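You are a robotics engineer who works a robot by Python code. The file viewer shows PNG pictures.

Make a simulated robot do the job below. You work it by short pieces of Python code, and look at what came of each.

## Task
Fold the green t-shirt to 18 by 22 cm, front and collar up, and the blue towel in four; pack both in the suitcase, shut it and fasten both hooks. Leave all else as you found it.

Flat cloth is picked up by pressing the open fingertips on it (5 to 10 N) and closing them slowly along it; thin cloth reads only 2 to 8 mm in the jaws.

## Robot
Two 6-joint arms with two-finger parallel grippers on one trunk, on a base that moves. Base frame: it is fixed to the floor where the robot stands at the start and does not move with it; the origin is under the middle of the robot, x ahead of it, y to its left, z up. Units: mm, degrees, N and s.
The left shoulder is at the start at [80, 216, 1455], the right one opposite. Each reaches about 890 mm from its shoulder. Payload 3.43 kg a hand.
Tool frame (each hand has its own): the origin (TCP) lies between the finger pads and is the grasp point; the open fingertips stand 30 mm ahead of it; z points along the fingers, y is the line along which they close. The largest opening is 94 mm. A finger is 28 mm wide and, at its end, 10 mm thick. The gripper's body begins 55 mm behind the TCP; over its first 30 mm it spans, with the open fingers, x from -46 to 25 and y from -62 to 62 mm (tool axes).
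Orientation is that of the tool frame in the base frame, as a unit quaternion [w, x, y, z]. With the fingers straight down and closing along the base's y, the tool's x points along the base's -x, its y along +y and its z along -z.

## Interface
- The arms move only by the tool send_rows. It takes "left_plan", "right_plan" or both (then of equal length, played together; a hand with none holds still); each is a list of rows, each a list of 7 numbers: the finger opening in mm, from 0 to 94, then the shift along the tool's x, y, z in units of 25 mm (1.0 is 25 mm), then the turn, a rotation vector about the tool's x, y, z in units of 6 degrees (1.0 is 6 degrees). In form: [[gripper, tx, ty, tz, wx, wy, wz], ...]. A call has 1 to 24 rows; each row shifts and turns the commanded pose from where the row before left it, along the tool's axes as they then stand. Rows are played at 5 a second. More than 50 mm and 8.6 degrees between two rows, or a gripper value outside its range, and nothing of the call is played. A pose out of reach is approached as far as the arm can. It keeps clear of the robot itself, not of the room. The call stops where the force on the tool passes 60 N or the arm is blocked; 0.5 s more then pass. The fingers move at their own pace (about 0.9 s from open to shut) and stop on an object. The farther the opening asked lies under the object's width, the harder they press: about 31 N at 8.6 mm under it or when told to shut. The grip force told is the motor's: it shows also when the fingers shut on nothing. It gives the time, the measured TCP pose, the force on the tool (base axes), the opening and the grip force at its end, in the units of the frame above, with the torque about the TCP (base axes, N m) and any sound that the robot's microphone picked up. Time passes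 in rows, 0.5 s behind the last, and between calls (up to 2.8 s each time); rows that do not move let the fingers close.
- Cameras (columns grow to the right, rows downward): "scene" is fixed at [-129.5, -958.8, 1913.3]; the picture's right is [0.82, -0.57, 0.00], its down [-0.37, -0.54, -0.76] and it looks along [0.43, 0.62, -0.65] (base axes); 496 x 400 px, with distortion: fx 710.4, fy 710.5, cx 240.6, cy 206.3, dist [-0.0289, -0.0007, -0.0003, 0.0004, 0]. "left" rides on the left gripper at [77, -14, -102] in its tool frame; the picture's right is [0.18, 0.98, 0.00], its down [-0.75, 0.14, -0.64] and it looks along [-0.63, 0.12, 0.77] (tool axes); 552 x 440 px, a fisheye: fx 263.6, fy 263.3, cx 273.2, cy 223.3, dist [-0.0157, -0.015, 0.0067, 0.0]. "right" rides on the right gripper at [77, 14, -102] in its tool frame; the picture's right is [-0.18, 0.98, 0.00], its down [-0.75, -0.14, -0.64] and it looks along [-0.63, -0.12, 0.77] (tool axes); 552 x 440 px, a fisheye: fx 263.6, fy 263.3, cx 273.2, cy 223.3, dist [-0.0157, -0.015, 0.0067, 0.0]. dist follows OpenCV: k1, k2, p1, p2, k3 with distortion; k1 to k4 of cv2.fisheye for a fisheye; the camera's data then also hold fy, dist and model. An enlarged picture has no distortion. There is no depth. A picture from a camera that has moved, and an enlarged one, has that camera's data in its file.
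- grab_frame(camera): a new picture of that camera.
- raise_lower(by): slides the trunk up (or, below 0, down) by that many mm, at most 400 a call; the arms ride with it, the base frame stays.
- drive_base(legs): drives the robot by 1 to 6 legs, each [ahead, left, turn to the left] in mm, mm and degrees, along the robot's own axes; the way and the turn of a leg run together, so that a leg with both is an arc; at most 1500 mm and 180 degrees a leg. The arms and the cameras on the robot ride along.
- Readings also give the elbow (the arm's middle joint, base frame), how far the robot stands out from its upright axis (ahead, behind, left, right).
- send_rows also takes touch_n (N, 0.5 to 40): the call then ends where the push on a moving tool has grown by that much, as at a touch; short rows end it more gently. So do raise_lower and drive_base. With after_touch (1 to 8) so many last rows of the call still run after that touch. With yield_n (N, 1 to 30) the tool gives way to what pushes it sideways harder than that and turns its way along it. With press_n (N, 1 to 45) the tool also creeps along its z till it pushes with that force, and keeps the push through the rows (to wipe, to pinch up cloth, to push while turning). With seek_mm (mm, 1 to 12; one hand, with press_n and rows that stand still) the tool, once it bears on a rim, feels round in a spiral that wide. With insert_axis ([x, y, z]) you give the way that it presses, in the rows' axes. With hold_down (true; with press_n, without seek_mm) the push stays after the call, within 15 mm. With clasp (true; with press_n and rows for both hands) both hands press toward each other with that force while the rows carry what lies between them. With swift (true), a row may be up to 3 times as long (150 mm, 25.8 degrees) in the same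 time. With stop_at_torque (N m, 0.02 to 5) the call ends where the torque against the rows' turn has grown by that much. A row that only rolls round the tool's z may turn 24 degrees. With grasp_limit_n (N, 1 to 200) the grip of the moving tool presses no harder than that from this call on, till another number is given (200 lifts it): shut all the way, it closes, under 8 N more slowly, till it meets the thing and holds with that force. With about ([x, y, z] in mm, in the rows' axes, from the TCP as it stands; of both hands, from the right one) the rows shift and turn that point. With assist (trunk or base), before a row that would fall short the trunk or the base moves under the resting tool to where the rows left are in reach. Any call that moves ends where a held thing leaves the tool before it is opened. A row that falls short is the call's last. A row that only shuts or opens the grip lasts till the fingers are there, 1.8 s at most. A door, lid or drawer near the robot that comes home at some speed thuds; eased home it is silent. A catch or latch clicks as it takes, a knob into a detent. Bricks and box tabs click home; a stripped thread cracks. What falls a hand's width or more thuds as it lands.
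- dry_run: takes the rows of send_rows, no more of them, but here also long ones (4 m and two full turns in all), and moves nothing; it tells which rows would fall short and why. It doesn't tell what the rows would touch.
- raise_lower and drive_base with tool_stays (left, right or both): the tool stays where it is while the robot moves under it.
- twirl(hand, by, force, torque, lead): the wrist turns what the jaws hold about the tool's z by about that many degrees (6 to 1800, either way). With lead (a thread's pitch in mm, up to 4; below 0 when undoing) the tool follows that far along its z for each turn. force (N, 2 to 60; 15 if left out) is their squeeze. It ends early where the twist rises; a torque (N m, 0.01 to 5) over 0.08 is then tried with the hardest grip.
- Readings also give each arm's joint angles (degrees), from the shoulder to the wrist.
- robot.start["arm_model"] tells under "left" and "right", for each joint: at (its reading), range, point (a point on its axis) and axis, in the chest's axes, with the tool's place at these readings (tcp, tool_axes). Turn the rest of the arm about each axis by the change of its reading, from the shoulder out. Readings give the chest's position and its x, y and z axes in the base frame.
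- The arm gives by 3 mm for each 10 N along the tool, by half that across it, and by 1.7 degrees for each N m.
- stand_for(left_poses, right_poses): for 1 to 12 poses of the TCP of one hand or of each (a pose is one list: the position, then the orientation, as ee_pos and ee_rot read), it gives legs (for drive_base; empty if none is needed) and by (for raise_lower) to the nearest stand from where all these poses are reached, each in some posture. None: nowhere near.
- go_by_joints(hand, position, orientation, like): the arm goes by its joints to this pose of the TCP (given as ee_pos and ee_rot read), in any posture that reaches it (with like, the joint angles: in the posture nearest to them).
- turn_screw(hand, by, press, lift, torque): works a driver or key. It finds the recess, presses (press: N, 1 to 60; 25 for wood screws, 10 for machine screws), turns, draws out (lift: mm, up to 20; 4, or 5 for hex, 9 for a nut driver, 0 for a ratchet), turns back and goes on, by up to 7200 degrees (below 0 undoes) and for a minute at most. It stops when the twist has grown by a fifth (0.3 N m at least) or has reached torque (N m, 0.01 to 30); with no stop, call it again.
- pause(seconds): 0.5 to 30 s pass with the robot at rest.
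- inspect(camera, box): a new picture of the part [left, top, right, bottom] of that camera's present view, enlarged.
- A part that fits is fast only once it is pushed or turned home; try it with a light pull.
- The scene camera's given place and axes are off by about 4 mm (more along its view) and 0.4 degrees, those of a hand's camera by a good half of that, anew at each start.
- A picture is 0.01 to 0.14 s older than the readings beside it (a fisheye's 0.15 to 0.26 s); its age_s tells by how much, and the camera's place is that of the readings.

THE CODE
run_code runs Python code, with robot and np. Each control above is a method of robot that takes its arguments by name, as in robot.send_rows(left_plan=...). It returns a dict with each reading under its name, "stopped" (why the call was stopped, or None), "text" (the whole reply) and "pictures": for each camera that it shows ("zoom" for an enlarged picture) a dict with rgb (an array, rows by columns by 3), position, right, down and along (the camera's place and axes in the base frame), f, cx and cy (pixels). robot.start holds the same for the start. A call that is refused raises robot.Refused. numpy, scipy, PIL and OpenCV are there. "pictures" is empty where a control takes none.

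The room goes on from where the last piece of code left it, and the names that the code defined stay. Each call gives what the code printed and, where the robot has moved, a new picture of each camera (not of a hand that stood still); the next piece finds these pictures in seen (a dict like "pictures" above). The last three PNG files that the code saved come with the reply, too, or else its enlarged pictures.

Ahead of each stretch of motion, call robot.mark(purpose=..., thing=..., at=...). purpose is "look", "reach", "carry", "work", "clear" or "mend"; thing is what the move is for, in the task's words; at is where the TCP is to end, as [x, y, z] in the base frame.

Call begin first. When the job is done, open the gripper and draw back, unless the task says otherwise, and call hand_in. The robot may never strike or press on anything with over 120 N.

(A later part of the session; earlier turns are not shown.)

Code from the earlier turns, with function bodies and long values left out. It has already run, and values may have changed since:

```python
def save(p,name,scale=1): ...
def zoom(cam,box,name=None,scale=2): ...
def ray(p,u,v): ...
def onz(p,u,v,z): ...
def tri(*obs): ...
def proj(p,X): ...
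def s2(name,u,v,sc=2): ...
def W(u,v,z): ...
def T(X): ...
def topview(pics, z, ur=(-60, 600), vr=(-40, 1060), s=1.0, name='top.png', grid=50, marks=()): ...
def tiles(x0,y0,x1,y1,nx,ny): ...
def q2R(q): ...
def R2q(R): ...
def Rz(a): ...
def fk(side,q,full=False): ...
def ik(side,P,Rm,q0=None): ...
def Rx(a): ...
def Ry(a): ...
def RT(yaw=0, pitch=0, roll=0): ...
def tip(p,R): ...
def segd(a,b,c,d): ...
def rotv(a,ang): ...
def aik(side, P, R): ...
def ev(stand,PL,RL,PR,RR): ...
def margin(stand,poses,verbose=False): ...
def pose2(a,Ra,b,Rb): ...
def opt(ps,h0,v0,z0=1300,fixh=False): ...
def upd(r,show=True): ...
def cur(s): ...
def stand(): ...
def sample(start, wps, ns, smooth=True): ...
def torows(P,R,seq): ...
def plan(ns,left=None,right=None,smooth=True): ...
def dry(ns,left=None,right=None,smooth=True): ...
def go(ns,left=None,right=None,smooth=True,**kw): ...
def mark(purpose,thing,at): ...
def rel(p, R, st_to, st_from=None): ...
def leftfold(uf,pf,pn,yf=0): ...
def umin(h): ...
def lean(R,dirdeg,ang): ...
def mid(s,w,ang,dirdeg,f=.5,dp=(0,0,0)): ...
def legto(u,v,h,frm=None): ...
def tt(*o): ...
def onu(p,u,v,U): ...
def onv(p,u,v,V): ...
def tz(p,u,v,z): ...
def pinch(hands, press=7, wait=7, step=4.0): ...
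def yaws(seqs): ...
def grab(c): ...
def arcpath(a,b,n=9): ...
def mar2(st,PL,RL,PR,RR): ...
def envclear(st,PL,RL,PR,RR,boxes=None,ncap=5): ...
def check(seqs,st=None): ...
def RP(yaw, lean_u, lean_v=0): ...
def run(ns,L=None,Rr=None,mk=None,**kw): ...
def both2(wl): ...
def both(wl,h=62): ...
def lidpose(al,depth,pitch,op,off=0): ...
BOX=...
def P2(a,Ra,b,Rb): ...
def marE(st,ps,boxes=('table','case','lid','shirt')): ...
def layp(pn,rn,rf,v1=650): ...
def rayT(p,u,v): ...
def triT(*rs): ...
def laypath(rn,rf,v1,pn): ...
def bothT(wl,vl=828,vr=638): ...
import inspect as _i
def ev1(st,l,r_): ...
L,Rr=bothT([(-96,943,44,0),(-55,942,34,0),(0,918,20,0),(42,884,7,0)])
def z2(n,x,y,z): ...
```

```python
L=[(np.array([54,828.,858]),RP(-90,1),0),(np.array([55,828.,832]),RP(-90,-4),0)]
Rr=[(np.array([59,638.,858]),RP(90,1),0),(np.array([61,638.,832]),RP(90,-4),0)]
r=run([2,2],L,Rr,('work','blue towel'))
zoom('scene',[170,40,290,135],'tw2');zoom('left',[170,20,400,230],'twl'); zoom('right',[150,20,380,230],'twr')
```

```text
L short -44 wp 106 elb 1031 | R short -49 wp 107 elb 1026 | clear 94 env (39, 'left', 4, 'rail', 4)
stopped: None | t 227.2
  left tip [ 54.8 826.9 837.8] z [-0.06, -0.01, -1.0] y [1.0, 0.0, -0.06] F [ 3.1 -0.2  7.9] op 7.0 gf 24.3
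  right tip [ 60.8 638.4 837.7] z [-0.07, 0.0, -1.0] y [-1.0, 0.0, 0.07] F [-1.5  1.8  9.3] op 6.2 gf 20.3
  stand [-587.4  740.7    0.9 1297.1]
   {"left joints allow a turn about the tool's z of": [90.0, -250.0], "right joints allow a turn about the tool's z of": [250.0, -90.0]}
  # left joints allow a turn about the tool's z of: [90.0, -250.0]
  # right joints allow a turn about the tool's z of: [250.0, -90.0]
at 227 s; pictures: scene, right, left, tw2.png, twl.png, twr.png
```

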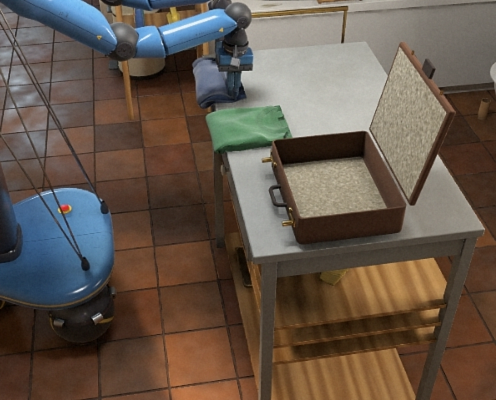

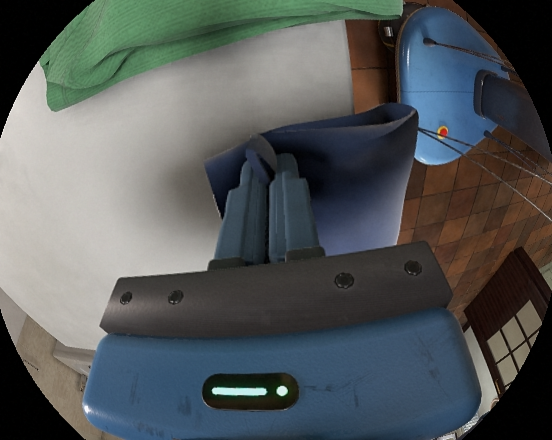

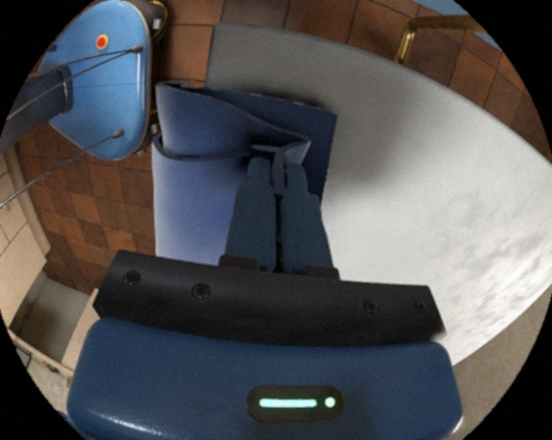

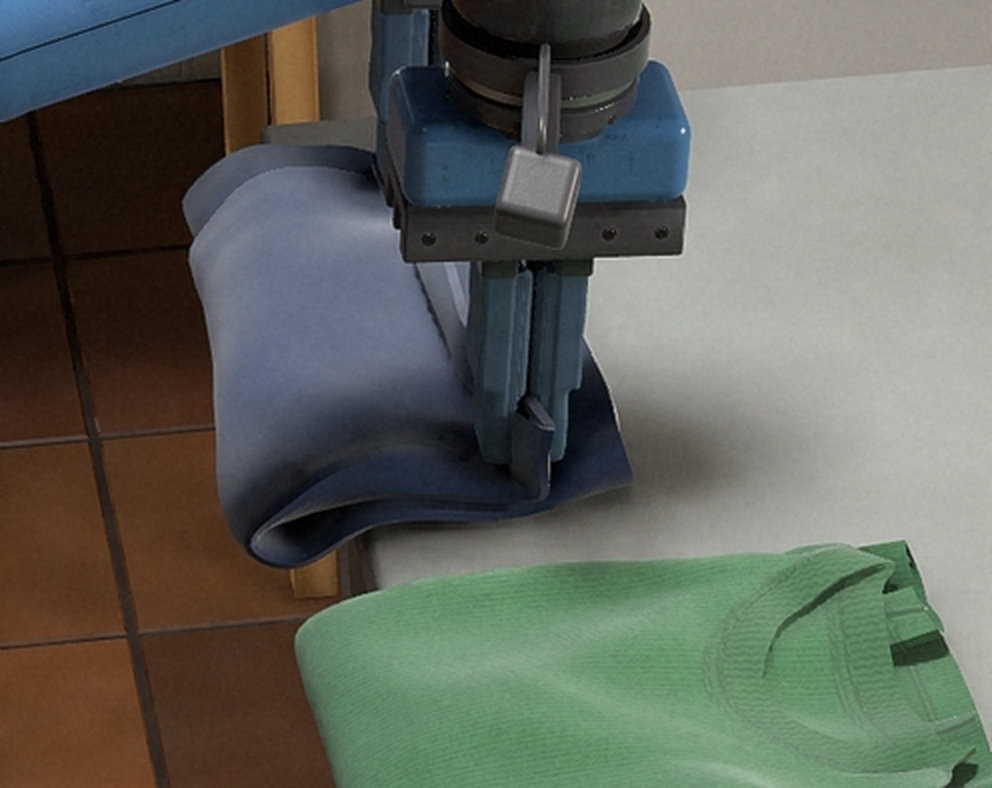

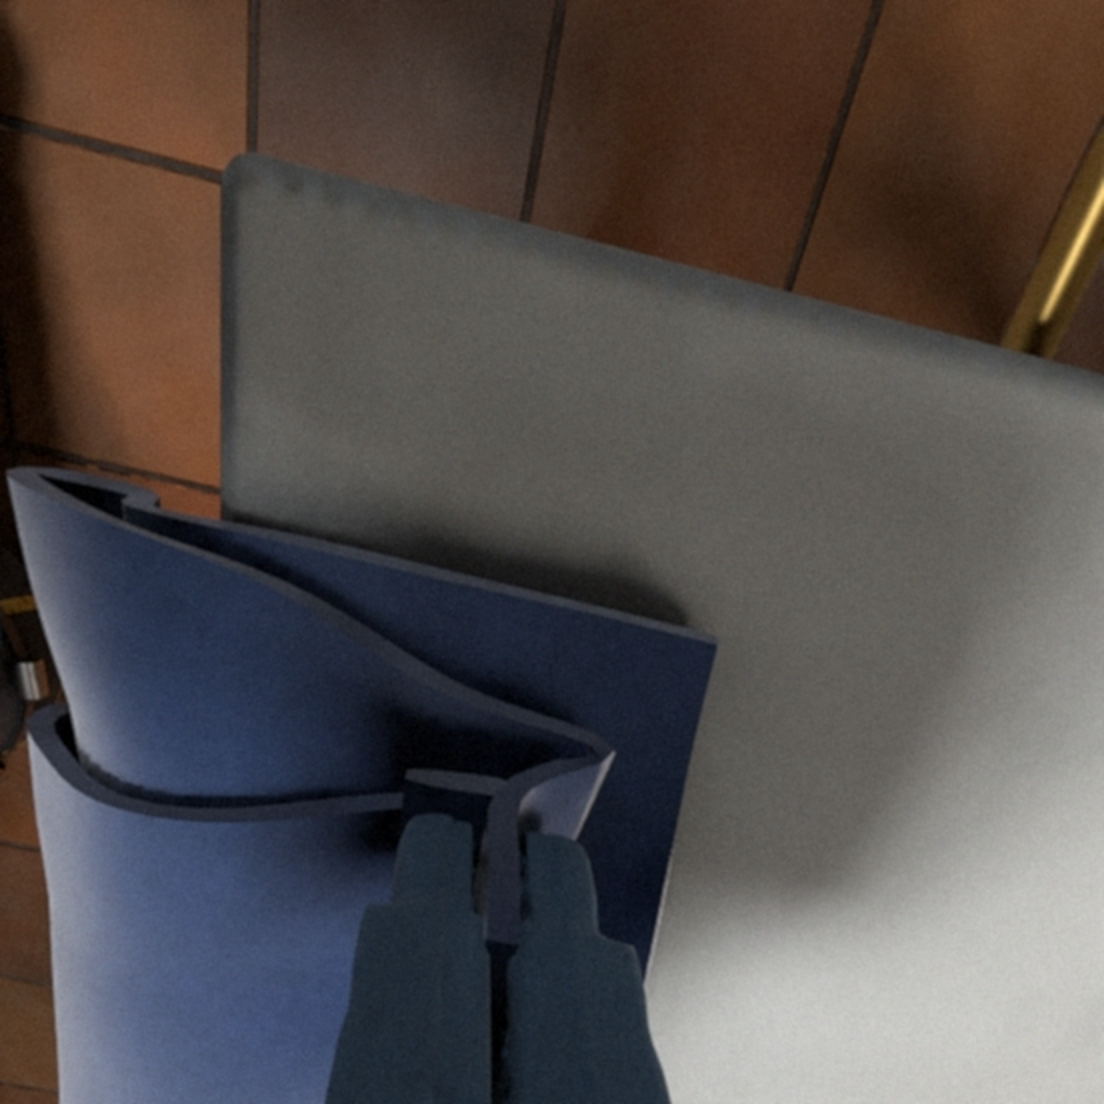

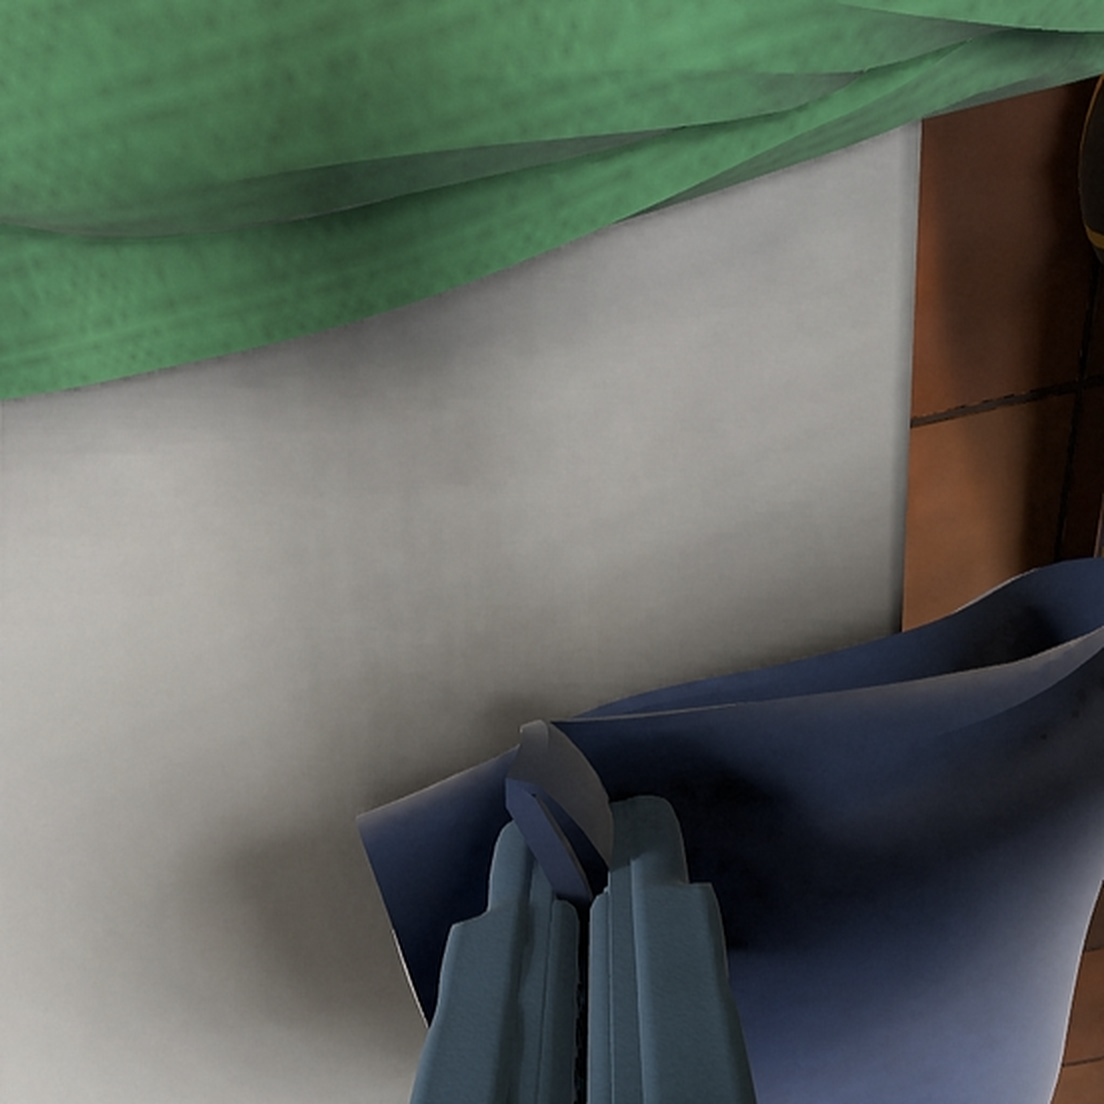

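```python
import time
print(BOX)
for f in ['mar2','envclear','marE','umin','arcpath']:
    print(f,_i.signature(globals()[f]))
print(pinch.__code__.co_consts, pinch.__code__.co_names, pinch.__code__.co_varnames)
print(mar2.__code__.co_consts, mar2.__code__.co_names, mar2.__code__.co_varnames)
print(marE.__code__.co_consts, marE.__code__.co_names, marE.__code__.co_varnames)
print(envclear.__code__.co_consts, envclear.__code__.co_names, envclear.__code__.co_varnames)
print(np.round(RP(90,0,20),2)); print(np.round(RP(-90,84,0),2)); print(np.round(RP(-90,60,-20),2))
print([ (h,round(umin(h))) for h in (0,10,20,30,40,50)])
for z in (838,845,852): print(z,z2('twl',150,810,z),z2('twl',400,795,z),z2('twl',405,772,z))
print(z2('twl',716,645,827),z2('twr',358,818,828))
```

```text
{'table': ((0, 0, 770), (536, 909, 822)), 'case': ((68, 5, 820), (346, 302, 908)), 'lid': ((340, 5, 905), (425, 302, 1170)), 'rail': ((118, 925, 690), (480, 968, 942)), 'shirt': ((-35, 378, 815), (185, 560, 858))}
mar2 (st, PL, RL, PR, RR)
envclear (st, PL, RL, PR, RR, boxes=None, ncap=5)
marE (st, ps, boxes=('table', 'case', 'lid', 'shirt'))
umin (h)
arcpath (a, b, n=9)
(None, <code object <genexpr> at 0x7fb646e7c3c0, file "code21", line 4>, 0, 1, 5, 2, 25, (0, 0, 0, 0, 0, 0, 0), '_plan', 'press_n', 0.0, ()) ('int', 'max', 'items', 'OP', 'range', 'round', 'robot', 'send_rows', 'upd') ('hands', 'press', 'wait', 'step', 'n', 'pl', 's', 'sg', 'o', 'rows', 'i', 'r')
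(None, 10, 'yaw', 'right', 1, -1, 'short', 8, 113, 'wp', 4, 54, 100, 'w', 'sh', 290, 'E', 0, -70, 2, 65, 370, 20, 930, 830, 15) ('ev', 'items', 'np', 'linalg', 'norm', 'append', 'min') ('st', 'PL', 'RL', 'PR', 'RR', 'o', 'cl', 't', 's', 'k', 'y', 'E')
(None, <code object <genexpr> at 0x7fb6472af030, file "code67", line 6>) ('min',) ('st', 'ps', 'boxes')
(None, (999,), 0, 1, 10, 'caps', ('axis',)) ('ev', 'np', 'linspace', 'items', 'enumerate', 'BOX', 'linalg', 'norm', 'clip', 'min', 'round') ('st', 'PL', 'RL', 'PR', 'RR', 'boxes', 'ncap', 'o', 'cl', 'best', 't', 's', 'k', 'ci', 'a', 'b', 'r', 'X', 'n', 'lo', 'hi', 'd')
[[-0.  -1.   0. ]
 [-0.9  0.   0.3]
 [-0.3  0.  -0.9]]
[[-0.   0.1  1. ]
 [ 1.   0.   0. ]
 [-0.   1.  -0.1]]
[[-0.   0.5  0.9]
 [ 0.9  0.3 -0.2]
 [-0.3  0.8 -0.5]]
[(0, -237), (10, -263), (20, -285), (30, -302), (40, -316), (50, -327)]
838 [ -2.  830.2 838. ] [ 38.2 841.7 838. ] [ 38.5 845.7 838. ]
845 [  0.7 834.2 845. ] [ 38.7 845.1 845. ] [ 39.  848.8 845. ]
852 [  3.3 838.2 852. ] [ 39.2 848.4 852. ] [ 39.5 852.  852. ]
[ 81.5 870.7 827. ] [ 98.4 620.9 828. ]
at 227 s; pictures: none, as the robot has not moved
```

```python
for z in (830,836,842,848): print(z,'inner',z2('twl',610,752,z),z2('twl',440,680,z),z2('twl',290,585,z),' outer',z2('twl',300,808,z))
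zoom('left',[140,60,290,200],'c1'); zoom('scene',[185,45,235,85],'c2')
```

```text
830 inner [ 70.  852.5 830. ] [ 41.3 858.  830. ] [ 17.6 866.8 830. ]  outer [ 20.9 831.8 830. ]
836 inner [ 69.  854.8 836. ] [ 41.6 860.  836. ] [ 18.9 868.4 836. ]  outer [ 22.1 835.  836. ]
842 inner [ 68.1 857.  842. ] [ 41.9 862.  842. ] [ 20.2 870.1 842. ]  outer [ 23.3 838.1 842. ]
848 inner [ 67.2 859.3 848. ] [ 42.2 864.  848. ] [ 21.5 871.7 848. ]  outer [ 24.4 841.2 848. ]
at 227 s; pictures: c1.png, c2.png
```

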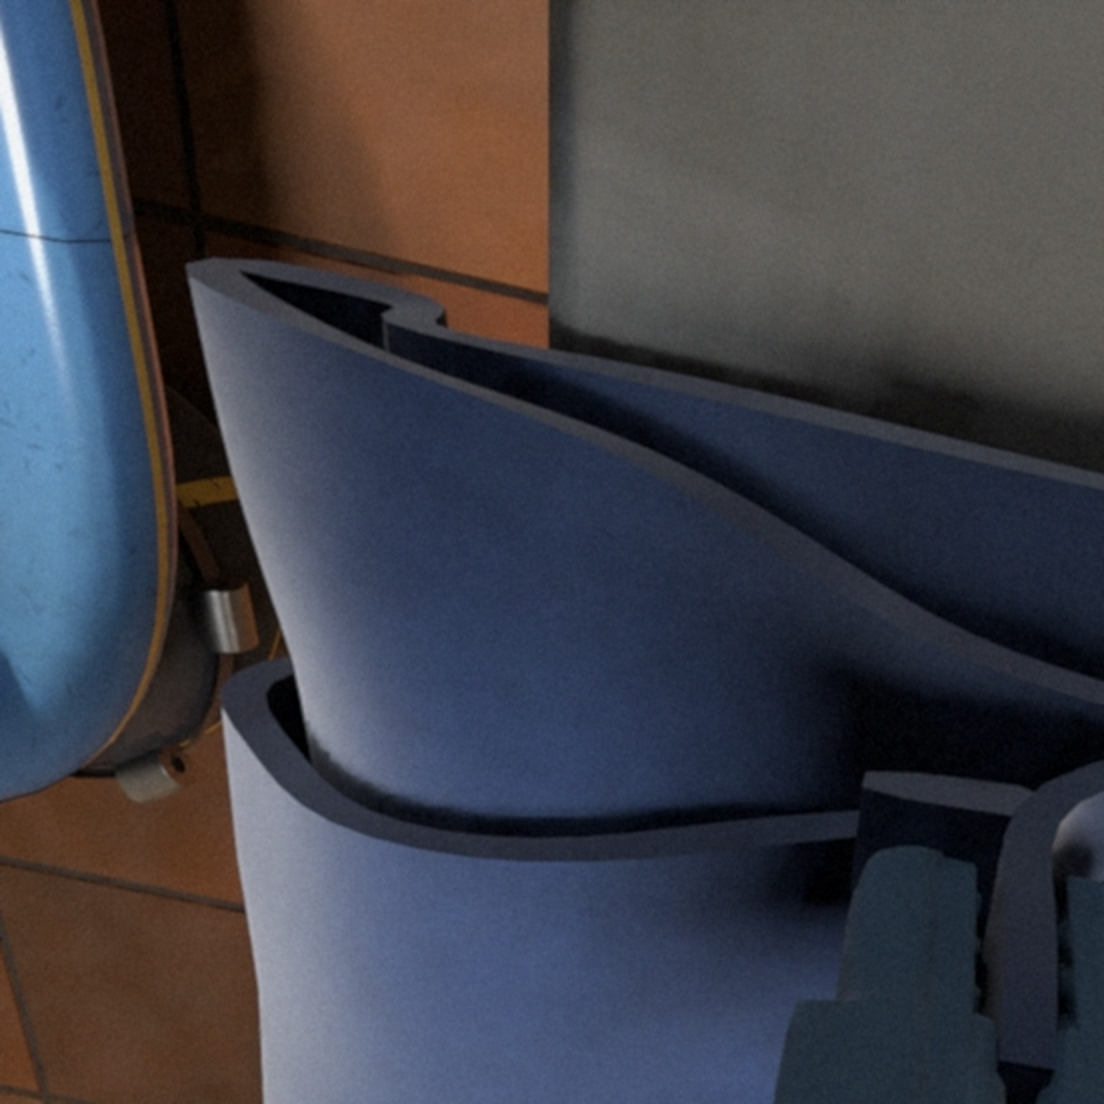

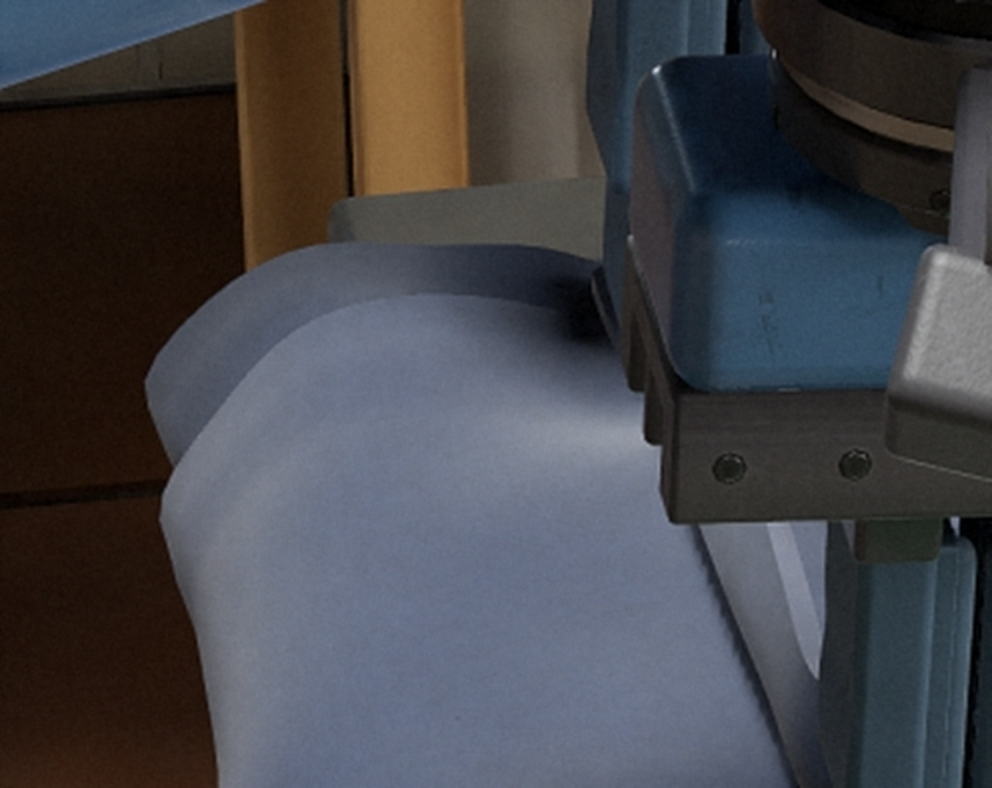

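```python
print(tt(s2('c1',190,265),s2('c2',146,385))); print(tt(s2('c1',223,705),s2('c2',160,505)))
inner1=[(190,268),(260,310),(380,360),(520,410),(680,480),(830,570),(950,630),(1100,690)]
outer1=[(223,705),(250,760),(310,815),(400,848),(520,860),(680,848),(850,832)]
inner2=[(146,385),(160,350),(200,305),(250,265),(300,246),(360,242),(440,244),(520,248),(590,266)]
outer2=[(160,505),(175,465),(220,400),(270,345),(330,308),(400,294),(470,296),(540,310),(600,330)]
def dense(P,n=15):
    P=np.array(P,float); return np.vstack([P[i]+(P[i+1]-P[i])*t for i in range(len(P)-1) for t in np.linspace(0,1,n)])
for nm,A,B in (('inner',inner1,inner2),('outer',outer1,outer2)):
    Bd=dense(B)
    for a in A:
        best=min(((tt(s2('c1',*a),s2('c2',*b))) for b in Bd),key=lambda t:t[1][0])
        print(nm,a,best)
```

```text
(array([-34. , 869.2, 809.4]), [1.8, 1.8])
(array([-36.2, 827.2, 811.9]), [2.1, 2.1])
inner (190, 268) (array([-25.6, 871.6, 822.8]), [0.1, 0.1])
inner (260, 310) (array([-16.9, 871.1, 829.3]), [0.1, 0.1])
inner (380, 360) (array([ -6. , 870.1, 832. ]), [0.1, 0.1])
inner (520, 410) (array([  5.5, 868.6, 832. ]), [0.0, 0.0])
inner (680, 480) (array([ 18.9, 865.9, 831.7]), [0.2, 0.2])
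inner (830, 570) (array([ 32.4, 860.8, 830.4]), [0.2, 0.2])
inner (950, 630) (array([ 39.2, 858.5, 830.6]), [4.9, 4.9])
inner (1100, 690) (array([ 46.3, 857.3, 832.3]), [12.2, 12.2])
outer (223, 705) (array([-25.6, 834.9, 827.9]), [0.0, 0.0])
outer (250, 760) (array([-19.9, 833.4, 835.1]), [0.0, 0.0])
outer (310, 815) (array([-12. , 832. , 840.9]), [0.1, 0.1])
outer (400, 848) (array([ -2.8, 831.7, 843.1]), [0.0, 0.0])
outer (520, 860) (array([  8.2, 832.5, 842.3]), [0.0, 0.0])
outer (680, 848) (array([ 22.3, 834.5, 837.5]), [0.1, 0.1])
outer (850, 832) (array([ 35.2, 837. , 831.3]), [2.4, 2.4])
at 227 s; pictures: none, as the robot has not moved
```

```python
L,Rr=bothT([(62,885,4,0),(85,965,22,0),(140,1045,42,0),(222,1094,55,0)])
r=run([2,3,3,3],L,Rr,('mend','blue towel'))
zoom('scene',[190,0,340,120],'tw2');zoom('left',[120,20,400,240],'twl'); zoom('right',[150,20,430,240],'twr')
```

```text
L short -68 wp 107 elb 1027 | R short -74 wp 108 elb 1021 | clear 94 env (59, 'left', 4, 'rail', 1)
stopped: None | t 230.0
  left tip [ 222.9  827.4 1089.3] z [0.81, 0.0, -0.58] y [0.58, -0.01, 0.81] F [ 1.4 -1.   0.3] op 7.0 gf 24.5
  right tip [ 221.8  637.2 1088.7] z [0.82, -0.0, -0.57] y [-0.57, 0.0, -0.82] F [1.  2.4 1.8] op 6.0 gf 19.9
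  stand [-587.4  740.7    0.9 1296.9]
   {"left joints allow a turn about the tool's z of": [90.0, -250.0], "right joints allow a turn about the tool's z of": [250.0, -90.0]}
  # left joints allow a turn about the tool's z of: [90.0, -250.0]
  # right joints allow a turn about the tool's z of: [250.0, -90.0]
at 232 s; pictures: scene, right, left, tw2.png, twl.png, twr.png
```

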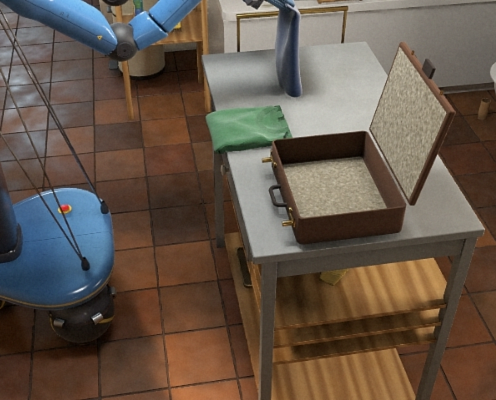

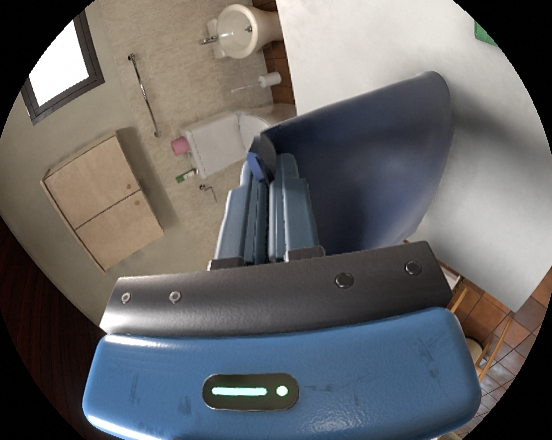

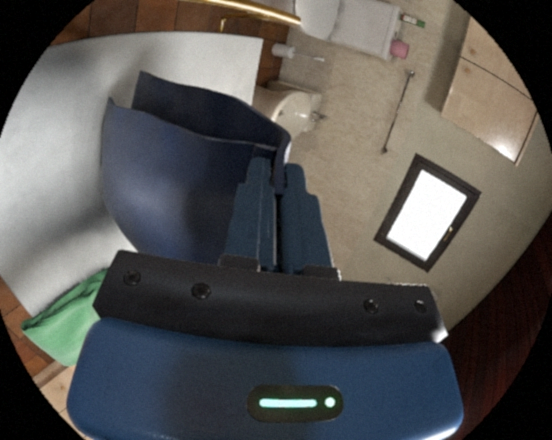

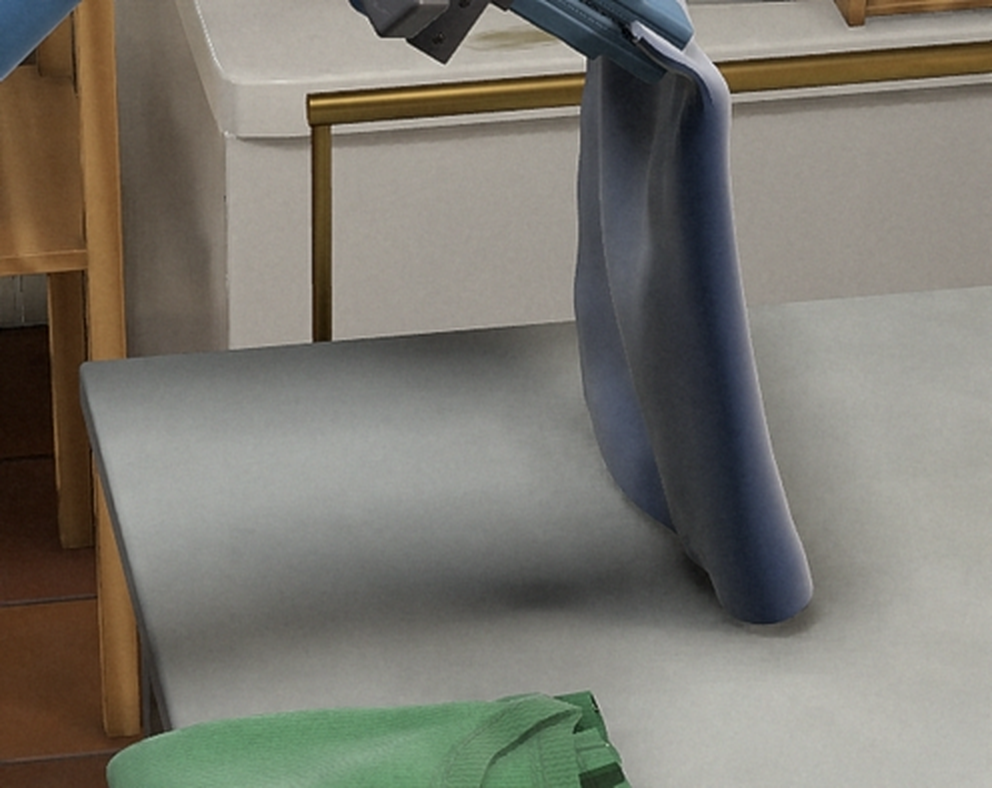

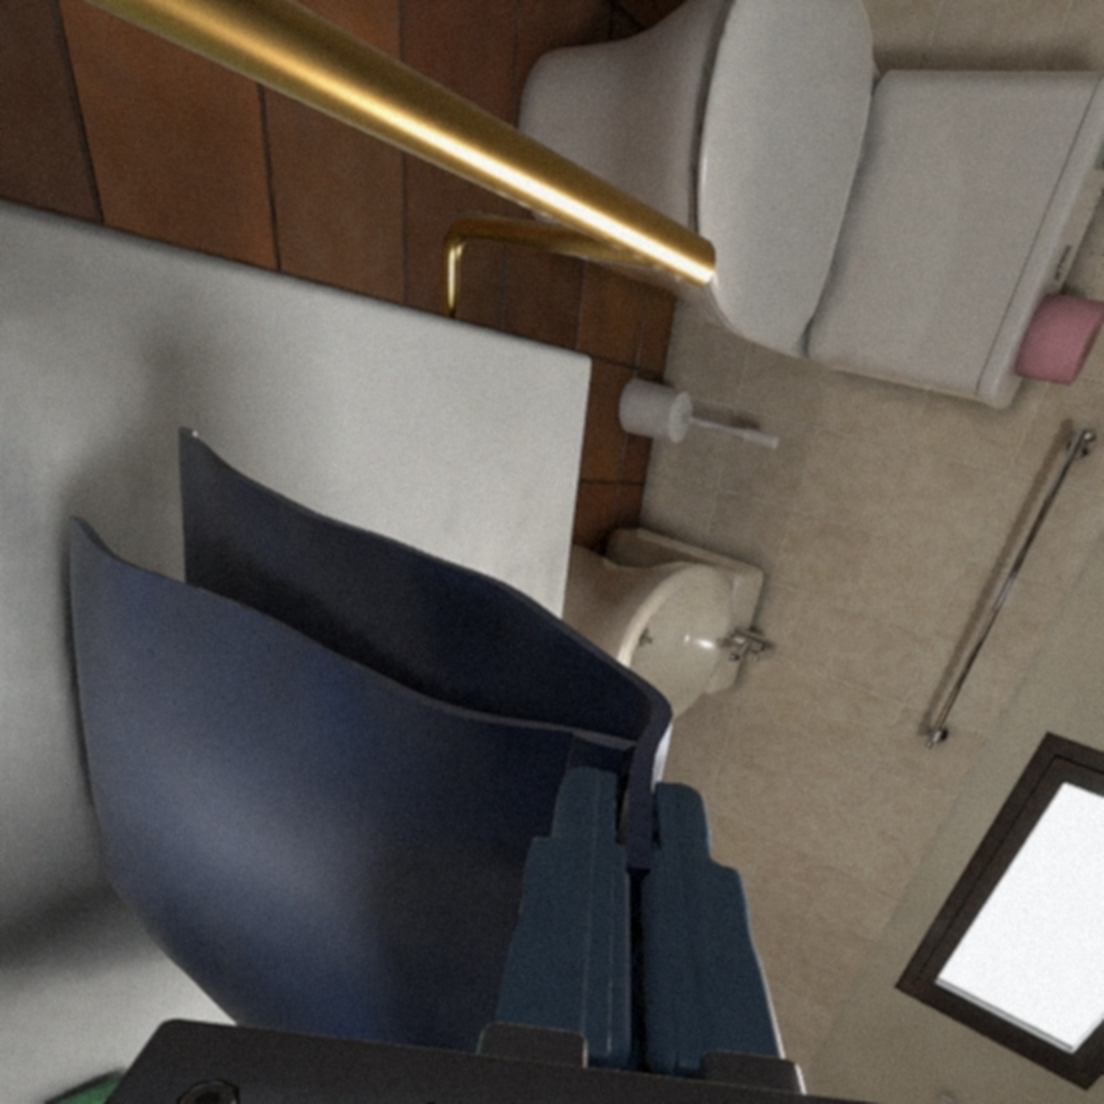

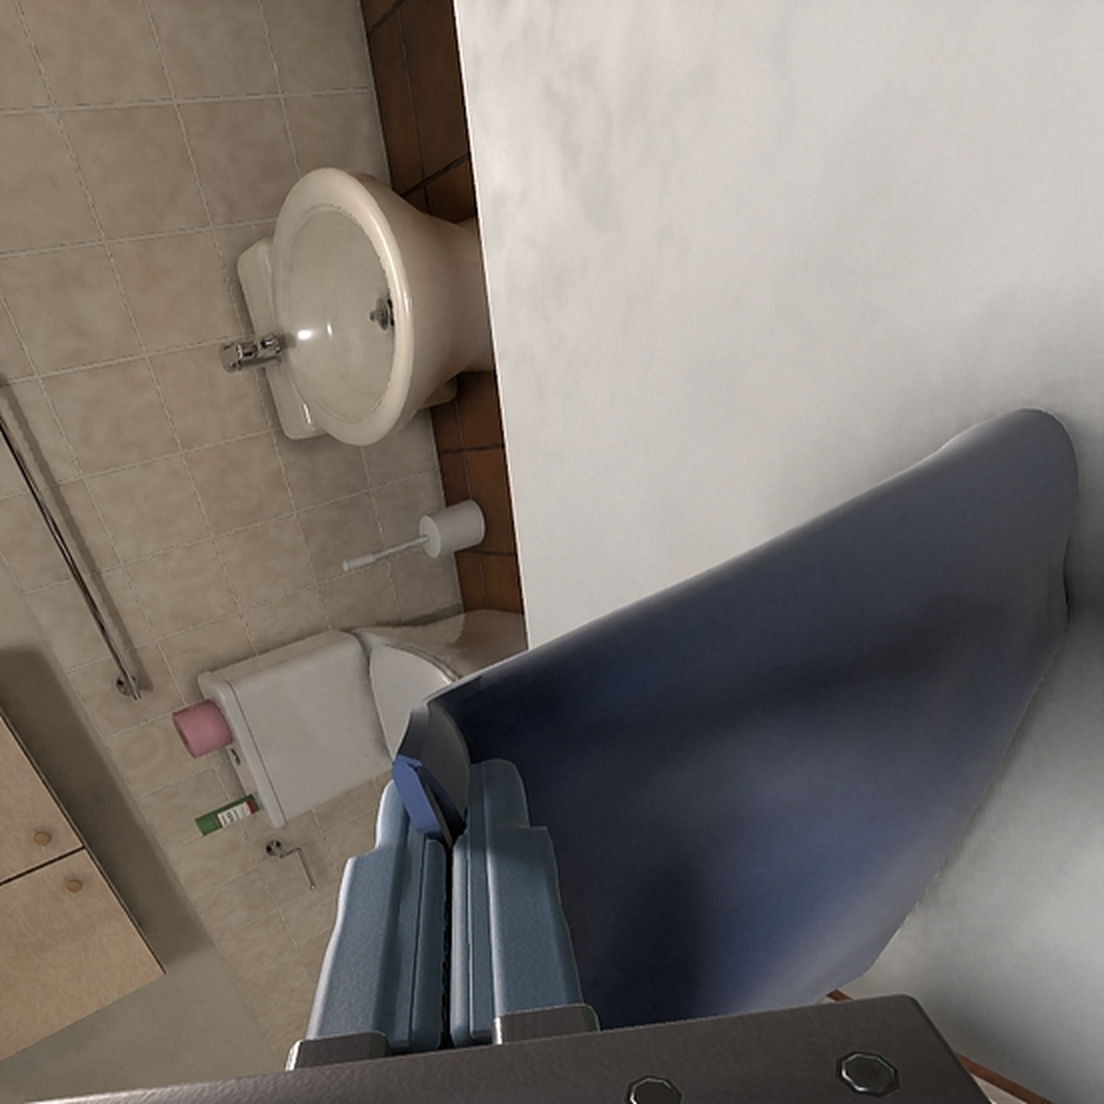

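```python
for z in (820,830,840,850,860): print(z,'outer',z2('twl',75,518,z),'inner',z2('twl',185,430,z),'fold',z2('twr',1030,410,z),z2('tw2',770,622,z))
zoom('right',[340,190,480,300],'c3'); zoom('scene',[262,30,322,100],'c2'); zoom('left',[90,60,190,160],'c1')
```

```text
820 outer [237.3 826.5 820. ] inner [284.9 856.5 820. ] fold [240.4 606.1 820. ] [270.  623.6 820. ]
830 outer [233.4 828.8 830. ] inner [279.6 858.  830. ] fold [236.3 604.8 830. ] [265.6 607.9 830. ]
840 outer [229.4 831.1 840. ] inner [274.2 859.4 840. ] fold [232.2 603.4 840. ] [261.2 592.3 840. ]
850 outer [225.5 833.4 850. ] inner [268.8 860.8 850. ] fold [228.1 602.1 850. ] [256.7 576.6 850. ]
860 outer [221.6 835.7 860. ] inner [263.5 862.2 860. ] fold [224.1 600.7 860. ] [252.3 560.9 860. ]
at 234 s; pictures: c3.png, c2.png, c1.png
```

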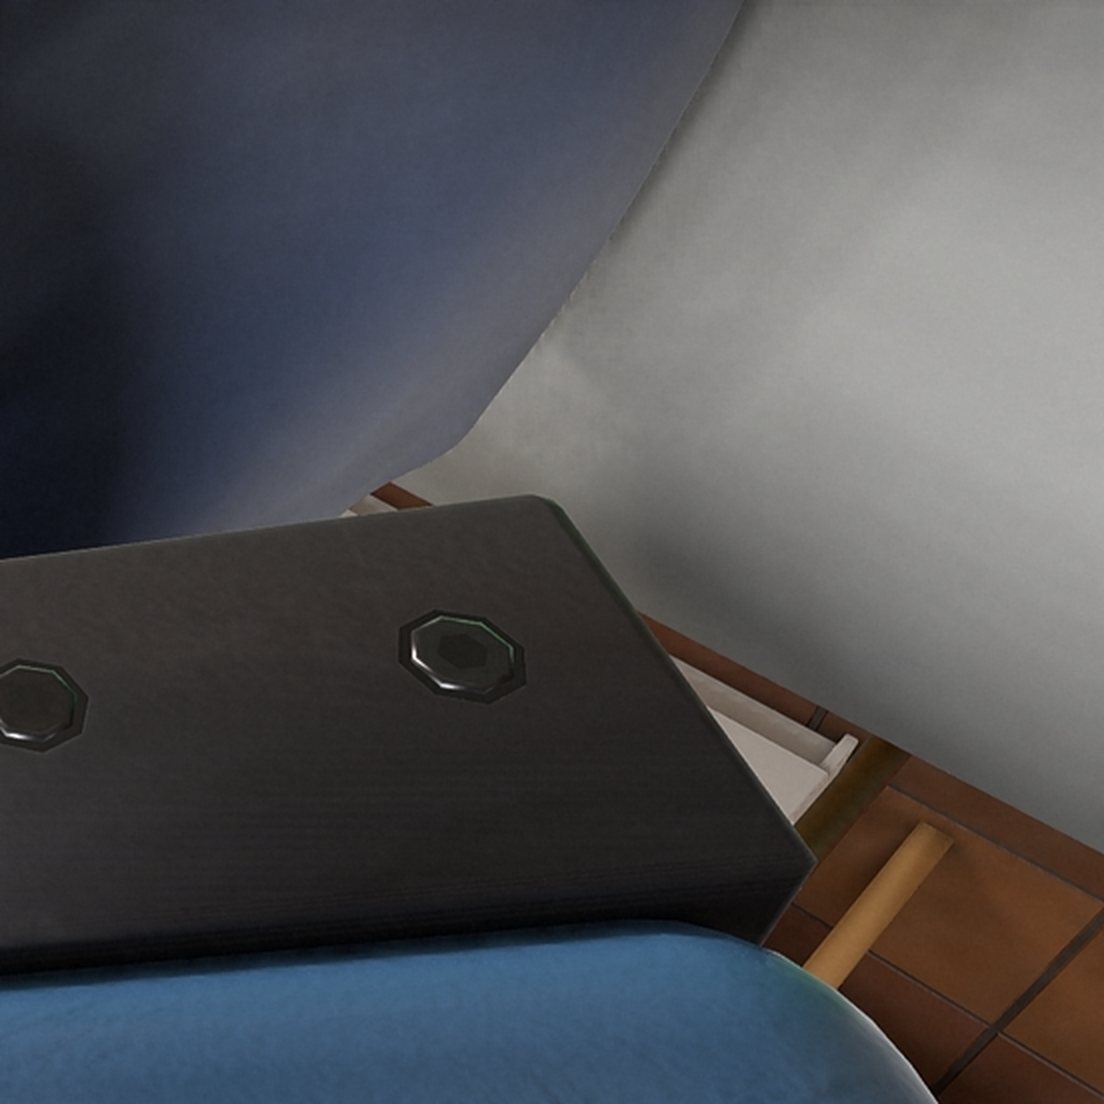

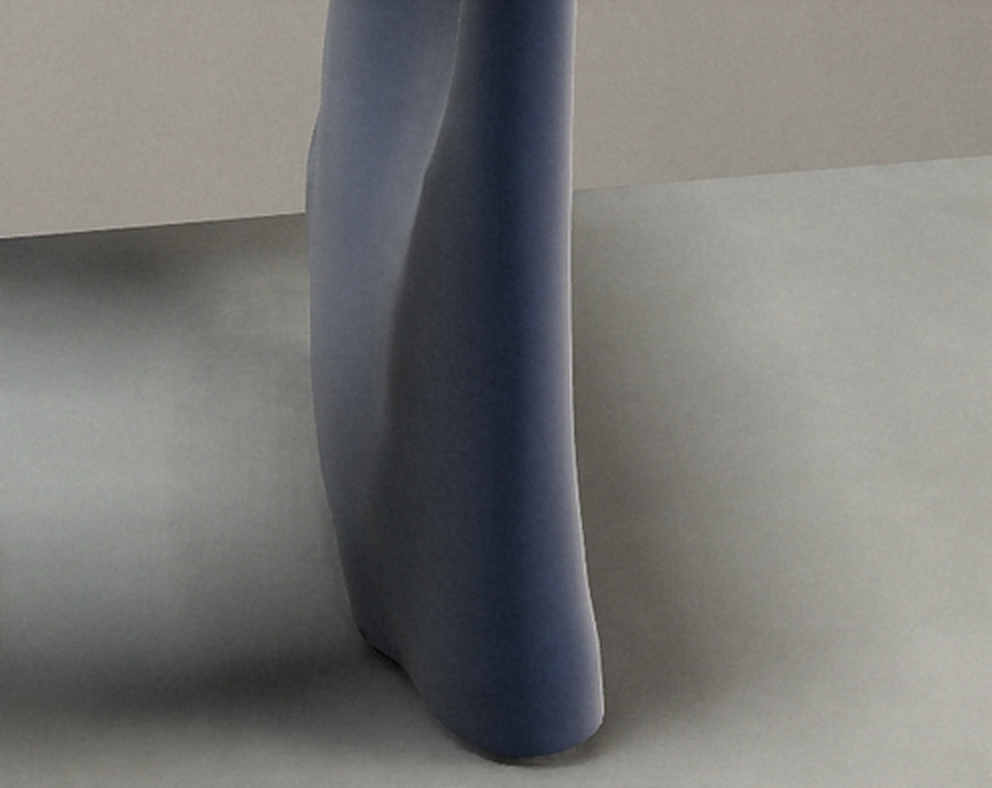

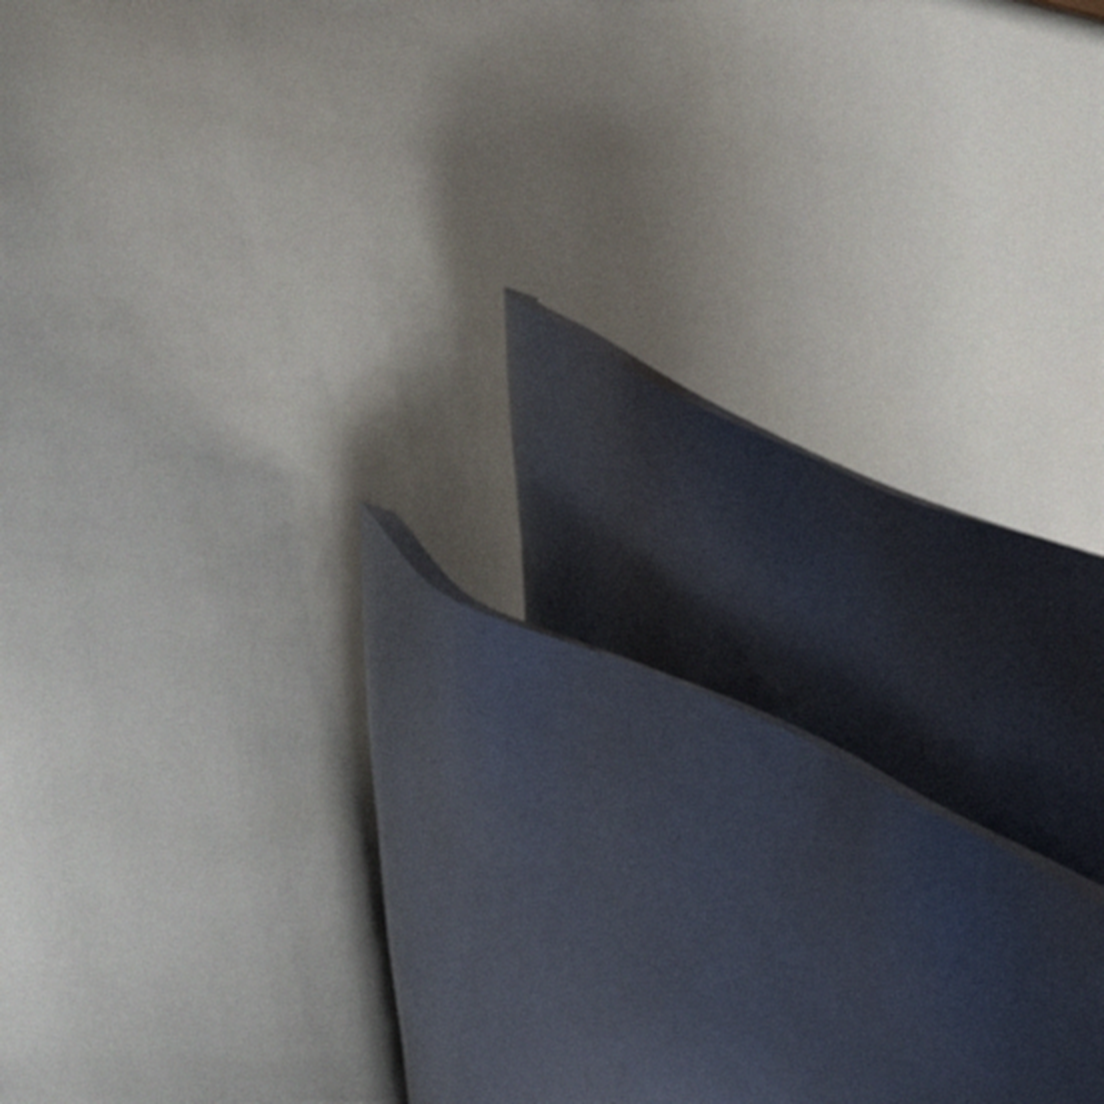

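```python
def tcp(tip,R): return np.array(tip,float)-30*R[:,2]
def PP(lt,lR,rt,rR): return (tcp(lt,lR),lR,tcp(rt,rR),rR)
def mm(st,p):
    m=mar2(st,*p)
    return m if np.isscalar(m) else m[0]
pA=PP((-4,828,826),RP(-90,84),(-4,630,826),RP(90,84))
print(mar2(stand(),*pA), envclear(stand(),*pA))
sets={}
for lv in (15,25):
  for lu in (0,):
    sets[lv]=[PP((-4,852,828),RP(-90,80),(222,852,824),RP(90,lu,lv)),
      PP((0,730,950),RP(-90,65),(222,730,950),RP(90,lu,lv+5)),
      PP((0,620,1030),RP(-90,55),(222,620,1030),RP(90,lu,lv+15)),
      PP((-4,815,836),RP(-90,76),(222,815,832),RP(90,lu,lv))]
res=[]
for lv,ps in sets.items():
  for h in range(0,51,10):
    for u in range(-600,-319,20):
      for v in range(440,821,20):
        for zt in (1225,1260,1297):
            st=(u,v,h,zt)
            m=min(mm(st,p) for p in ps)
            if m>-5: res.append((round(m,1),round(mm(st,pA),1),lv,st))
res.sort(key=lambda t:-t[0])
for x in res[:8]: print(x)
res.sort(key=lambda t:-min(t[0],t[1]))
for x in res[:8]: print(x)
```

```text
92.0 (61, 'right', 2, 'shirt')
(np.float64(-2.6), np.float64(-69.1), 25, (-400, 460, 30, 1297))
(np.float64(-3.3), np.float64(-39.6), 25, (-420, 480, 30, 1297))
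(np.float64(-4.1), np.float64(-6.1), 25, (-440, 500, 30, 1297))
(np.float64(-4.6), np.float64(35.9), 25, (-440, 440, 40, 1297))
(np.float64(-4.6), np.float64(35.9), 25, (-440, 440, 40, 1297))
(np.float64(-4.1), np.float64(-6.1), 25, (-440, 500, 30, 1297))
(np.float64(-3.3), np.float64(-39.6), 25, (-420, 480, 30, 1297))
(np.float64(-2.6), np.float64(-69.1), 25, (-400, 460, 30, 1297))
at 234 s; pictures: none, as the robot has not moved
```

```python
from scipy.spatial.transform import Rotation as Ro
def Rz(a): return Ro.from_euler('z',a,degrees=True).as_matrix()
def me(st,p,boxes=('table','case','lid','shirt','rail')):
    m=mm(st,p)
    if m<-15: return m
    return min(m,envclear(st,*p,boxes=('rail','lid'))[0]-5)
def cands(assign):
    out=[]
    for (v,z,leans) in ((850,826,(82,)),(740,940,(70,55)),(645,1000,(65,50,35)),(815,836,(76,))):
        c=[]
        for ln in leans:
          for yw in (-20,0,20):
            for kind in ('u','v'):
              if kind=='u': opts=[(0,lv) for lv in (0,15,30)] if z<900 else [(lu,lv) for lu in (0,25) for lv in (10,30)]
              else: opts=[(lu,0) for lu in (10,30)] if z<900 else [(lu,lv) for lu in (20,40) for lv in (0,20)]
              for lu,lv in opts:
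                if assign=='L near':
                    Rf=RP(90,lu,lv) if kind=='u' else RT(0,lu,lv)
                    c.append(((kind,yw,ln,lu,lv),PP((-4,v,z),Rz(yw)@RP(-90,ln),(220,v,z),Rf)))
                else:
                    Rf=RP(-90,lu,-lv) if kind=='u' else RT(0,lu,-lv)
                    c.append(((kind,yw,ln,lu,lv),PP((220,v,z),Rf,(-4,v,z),Rz(yw)@RP(90,ln))))
        out.append(c)
    return out
t0=time.time()
for assign,hs,vs in (('L near',(10,25,40),range(440,761,60)),('R near',(-30,-15,0),range(720,961,60))):
    C=cands(assign); res=[]
    for h in hs:
        for u in (-520,-470,-420,-370):
            for v in vs:
                st=(u,v,h,1290)
                for kind in ('u','v'):
                    bs=[]
                    for c in C:
                        b=max(((me(st,p),k) for k,p in c if k[0]==kind),key=lambda t:t[0]); bs.append(b)
                        if b[0]<-5: break
                    res.append((round(min(b[0] for b in bs),1),st,[(round(b[0]),b[1]) for b in bs]))
    res.sort(key=lambda t:-t[0])
    print(assign,round(time.time()-t0))
    for x in res[:6]: print(x)
```

```text
Traceback (most recent call last):
  File "code100", line 36, in <module>
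    b=max(((me(st,p),k) for k,p in c if k[0]==kind),key=lambda t:t[0]); bs.append(b)
  File "code100", line 36, in <genexpr>
    b=max(((me(st,p),k) for k,p in c if k[0]==kind),key=lambda t:t[0]); bs.append(b)
            ~~^^^^^^
  File "code100", line 7, in me
    return min(m,envclear(st,*p,boxes=('rail','lid'))[0]-5)
                 ~~~~~~~~^^^^^^^^^^^^^^^^^^^^^^^^^^^^
  File "code32", line 9, in envclear
    for n,(lo,hi) in (boxes or BOX).items():
                     ^^^^^^^^^^^^^^^^^^^^
AttributeError: 'tuple' object has no attribute 'items'
at 234 s; pictures: none, as the robot has not moved
```

```python
B2={k:BOX[k] for k in ('rail','lid')}
def me(st,p):
    m=mm(st,p)
    if m<-15: return m
    return min(m,envclear(st,*p,boxes=B2)[0]-5)
t0=time.time()
for assign,hs,vs in (('L near',(10,25,40),range(440,761,80)),('R near',(-30,-15,0),range(720,961,80))):
    C=cands(assign); res=[]
    for h in hs:
        for u in (-520,-460,-400):
            for v in vs:
                st=(u,v,h,1290)
                for kind in ('u','v'):
                    bs=[]
                    for c in C:
                        b=max(((me(st,p),k) for k,p in c if k[0]==kind),key=lambda t:t[0]); bs.append(b)
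                        if b[0]<-5: break
                    res.append((round(min(b[0] for b in bs),1),st,[(round(b[0]),b[1]) for b in bs]))
    res.sort(key=lambda t:-t[0])
    print(assign,round(time.time()-t0))
    for x in res[:6]: print(x)
```

```text
L near 3
(np.float64(36.6), (-460, 520, 40, 1290), [(40, ('u', -20, 82, 0, 30)), (95, ('u', -20, 70, 25, 30)), (37, ('u', -20, 65, 25, 30)), (61, ('u', -20, 76, 0, 30))])
(np.float64(36.0), (-400, 440, 40, 1290), [(36, ('u', -20, 82, 0, 30)), (100, ('u', -20, 70, 25, 30)), (39, ('u', -20, 65, 25, 30)), (62, ('u', -20, 76, 0, 30))])
(np.float64(27.0), (-460, 600, 25, 1290), [(27, ('u', -20, 82, 0, 30)), (90, ('u', -20, 70, 25, 30)), (40, ('u', -20, 65, 25, 30)), (46, ('u', -20, 76, 0, 30))])
(np.float64(22.0), (-400, 520, 40, 1290), [(79, ('u', -20, 82, 0, 30)), (83, ('u', -20, 70, 25, 30)), (22, ('u', -20, 65, 25, 30)), (73, ('u', -20, 76, 0, 30))])
(np.float64(17.8), (-400, 600, 25, 1290), [(74, ('u', -20, 82, 0, 30)), (50, ('u', -20, 70, 25, 30)), (18, ('u', -20, 50, 25, 30)), (82, ('u', -20, 76, 0, 30))])
(np.float64(7.1), (-520, 680, 25, 1290), [(8, ('u', -20, 82, 0, 30)), (88, ('u', -20, 70, 25, 30)), (7, ('u', -20, 35, 25, 30)), (22, ('u', -20, 76, 0, 30))])
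R near 4
(-6, (-520, 880, -30, 1290), [(-6, ('v', 20, 82, 10, 0))])
(-6, (-520, 960, -30, 1290), [(-6, ('v', 0, 82, 10, 0))])
(-6, (-460, 880, -30, 1290), [(-6, ('v', 20, 82, 10, 0))])
(-6, (-460, 960, -30, 1290), [(-6, ('v', 0, 82, 10, 0))])
(-6, (-400, 960, -30, 1290), [(-6, ('v', 20, 82, 10, 0))])
(-6, (-520, 800, -15, 1290), [(-6, ('v', 20, 82, 10, 0))])
at 234 s; pictures: none, as the robot has not moved
```

```python
def bp(u,z,ln,vl=822,vr=622,yl=0,yr=0): return PP((u,vl,z),Rz(yl)@RP(-90,ln),(u,vr,z),Rz(yr)@RP(90,ln))
Eset=[PP((-4,850,826),Rz(-15)@RP(-90,82),(220,850,824),RP(90,0,30)),PP((0,645,1000),Rz(-20)@RP(-90,58),(220,645,1000),RP(90,25,30)),PP((-4,815,836),Rz(-15)@RP(-90,76),(220,815,832),RP(90,0,30))]
Fset=[bp(-4,826,84),bp(-96,943,50),bp(0,918,26),bp(55,838,0)]
res=[]
for h in range(10,46,5):
    for u in range(-560,-399,20):
        for v in range(440,721,20):
            for zt in (1297,1350):
                st=(u,v,h,zt)
                a=[round(me(st,p)) for p in Eset]
                if min(a)<0: continue
                b=[round(me(st,p)) for p in Fset]
                res.append((min(a+b),st,a,b))
res.sort(key=lambda t:-t[0])
for x in res[:10]: print(x)
```

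```text
(8, (-480, 580, 35, 1350), [9, 38, 27], [93, 19, 41, 8])
(7, (-480, 620, 30, 1350), [9, 17, 26], [94, 7, 43, 8])
(7, (-480, 600, 35, 1350), [17, 14, 34], [93, 9, 38, 7])
(3, (-480, 580, 40, 1350), [24, 11, 41], [82, 10, 33, 3])
(2, (-480, 560, 40, 1350), [16, 34, 34], [81, 21, 40, 2])
(2, (-460, 500, 40, 1350), [2, 79, 23], [76, 2, 25, 9])
(1, (-480, 600, 30, 1350), [1, 41, 19], [94, 18, 43, 10])
(1, (-500, 600, 35, 1350), [1, 21, 18], [83, 10, 47, 3])
(1, (-480, 540, 40, 1350), [7, 59, 26], [79, 32, 35, 1])
(1, (-460, 540, 45, 1350), [36, 28, 55], [79, 8, 30, 1])
at 234 s; pictures: none, as the robot has not moved
```

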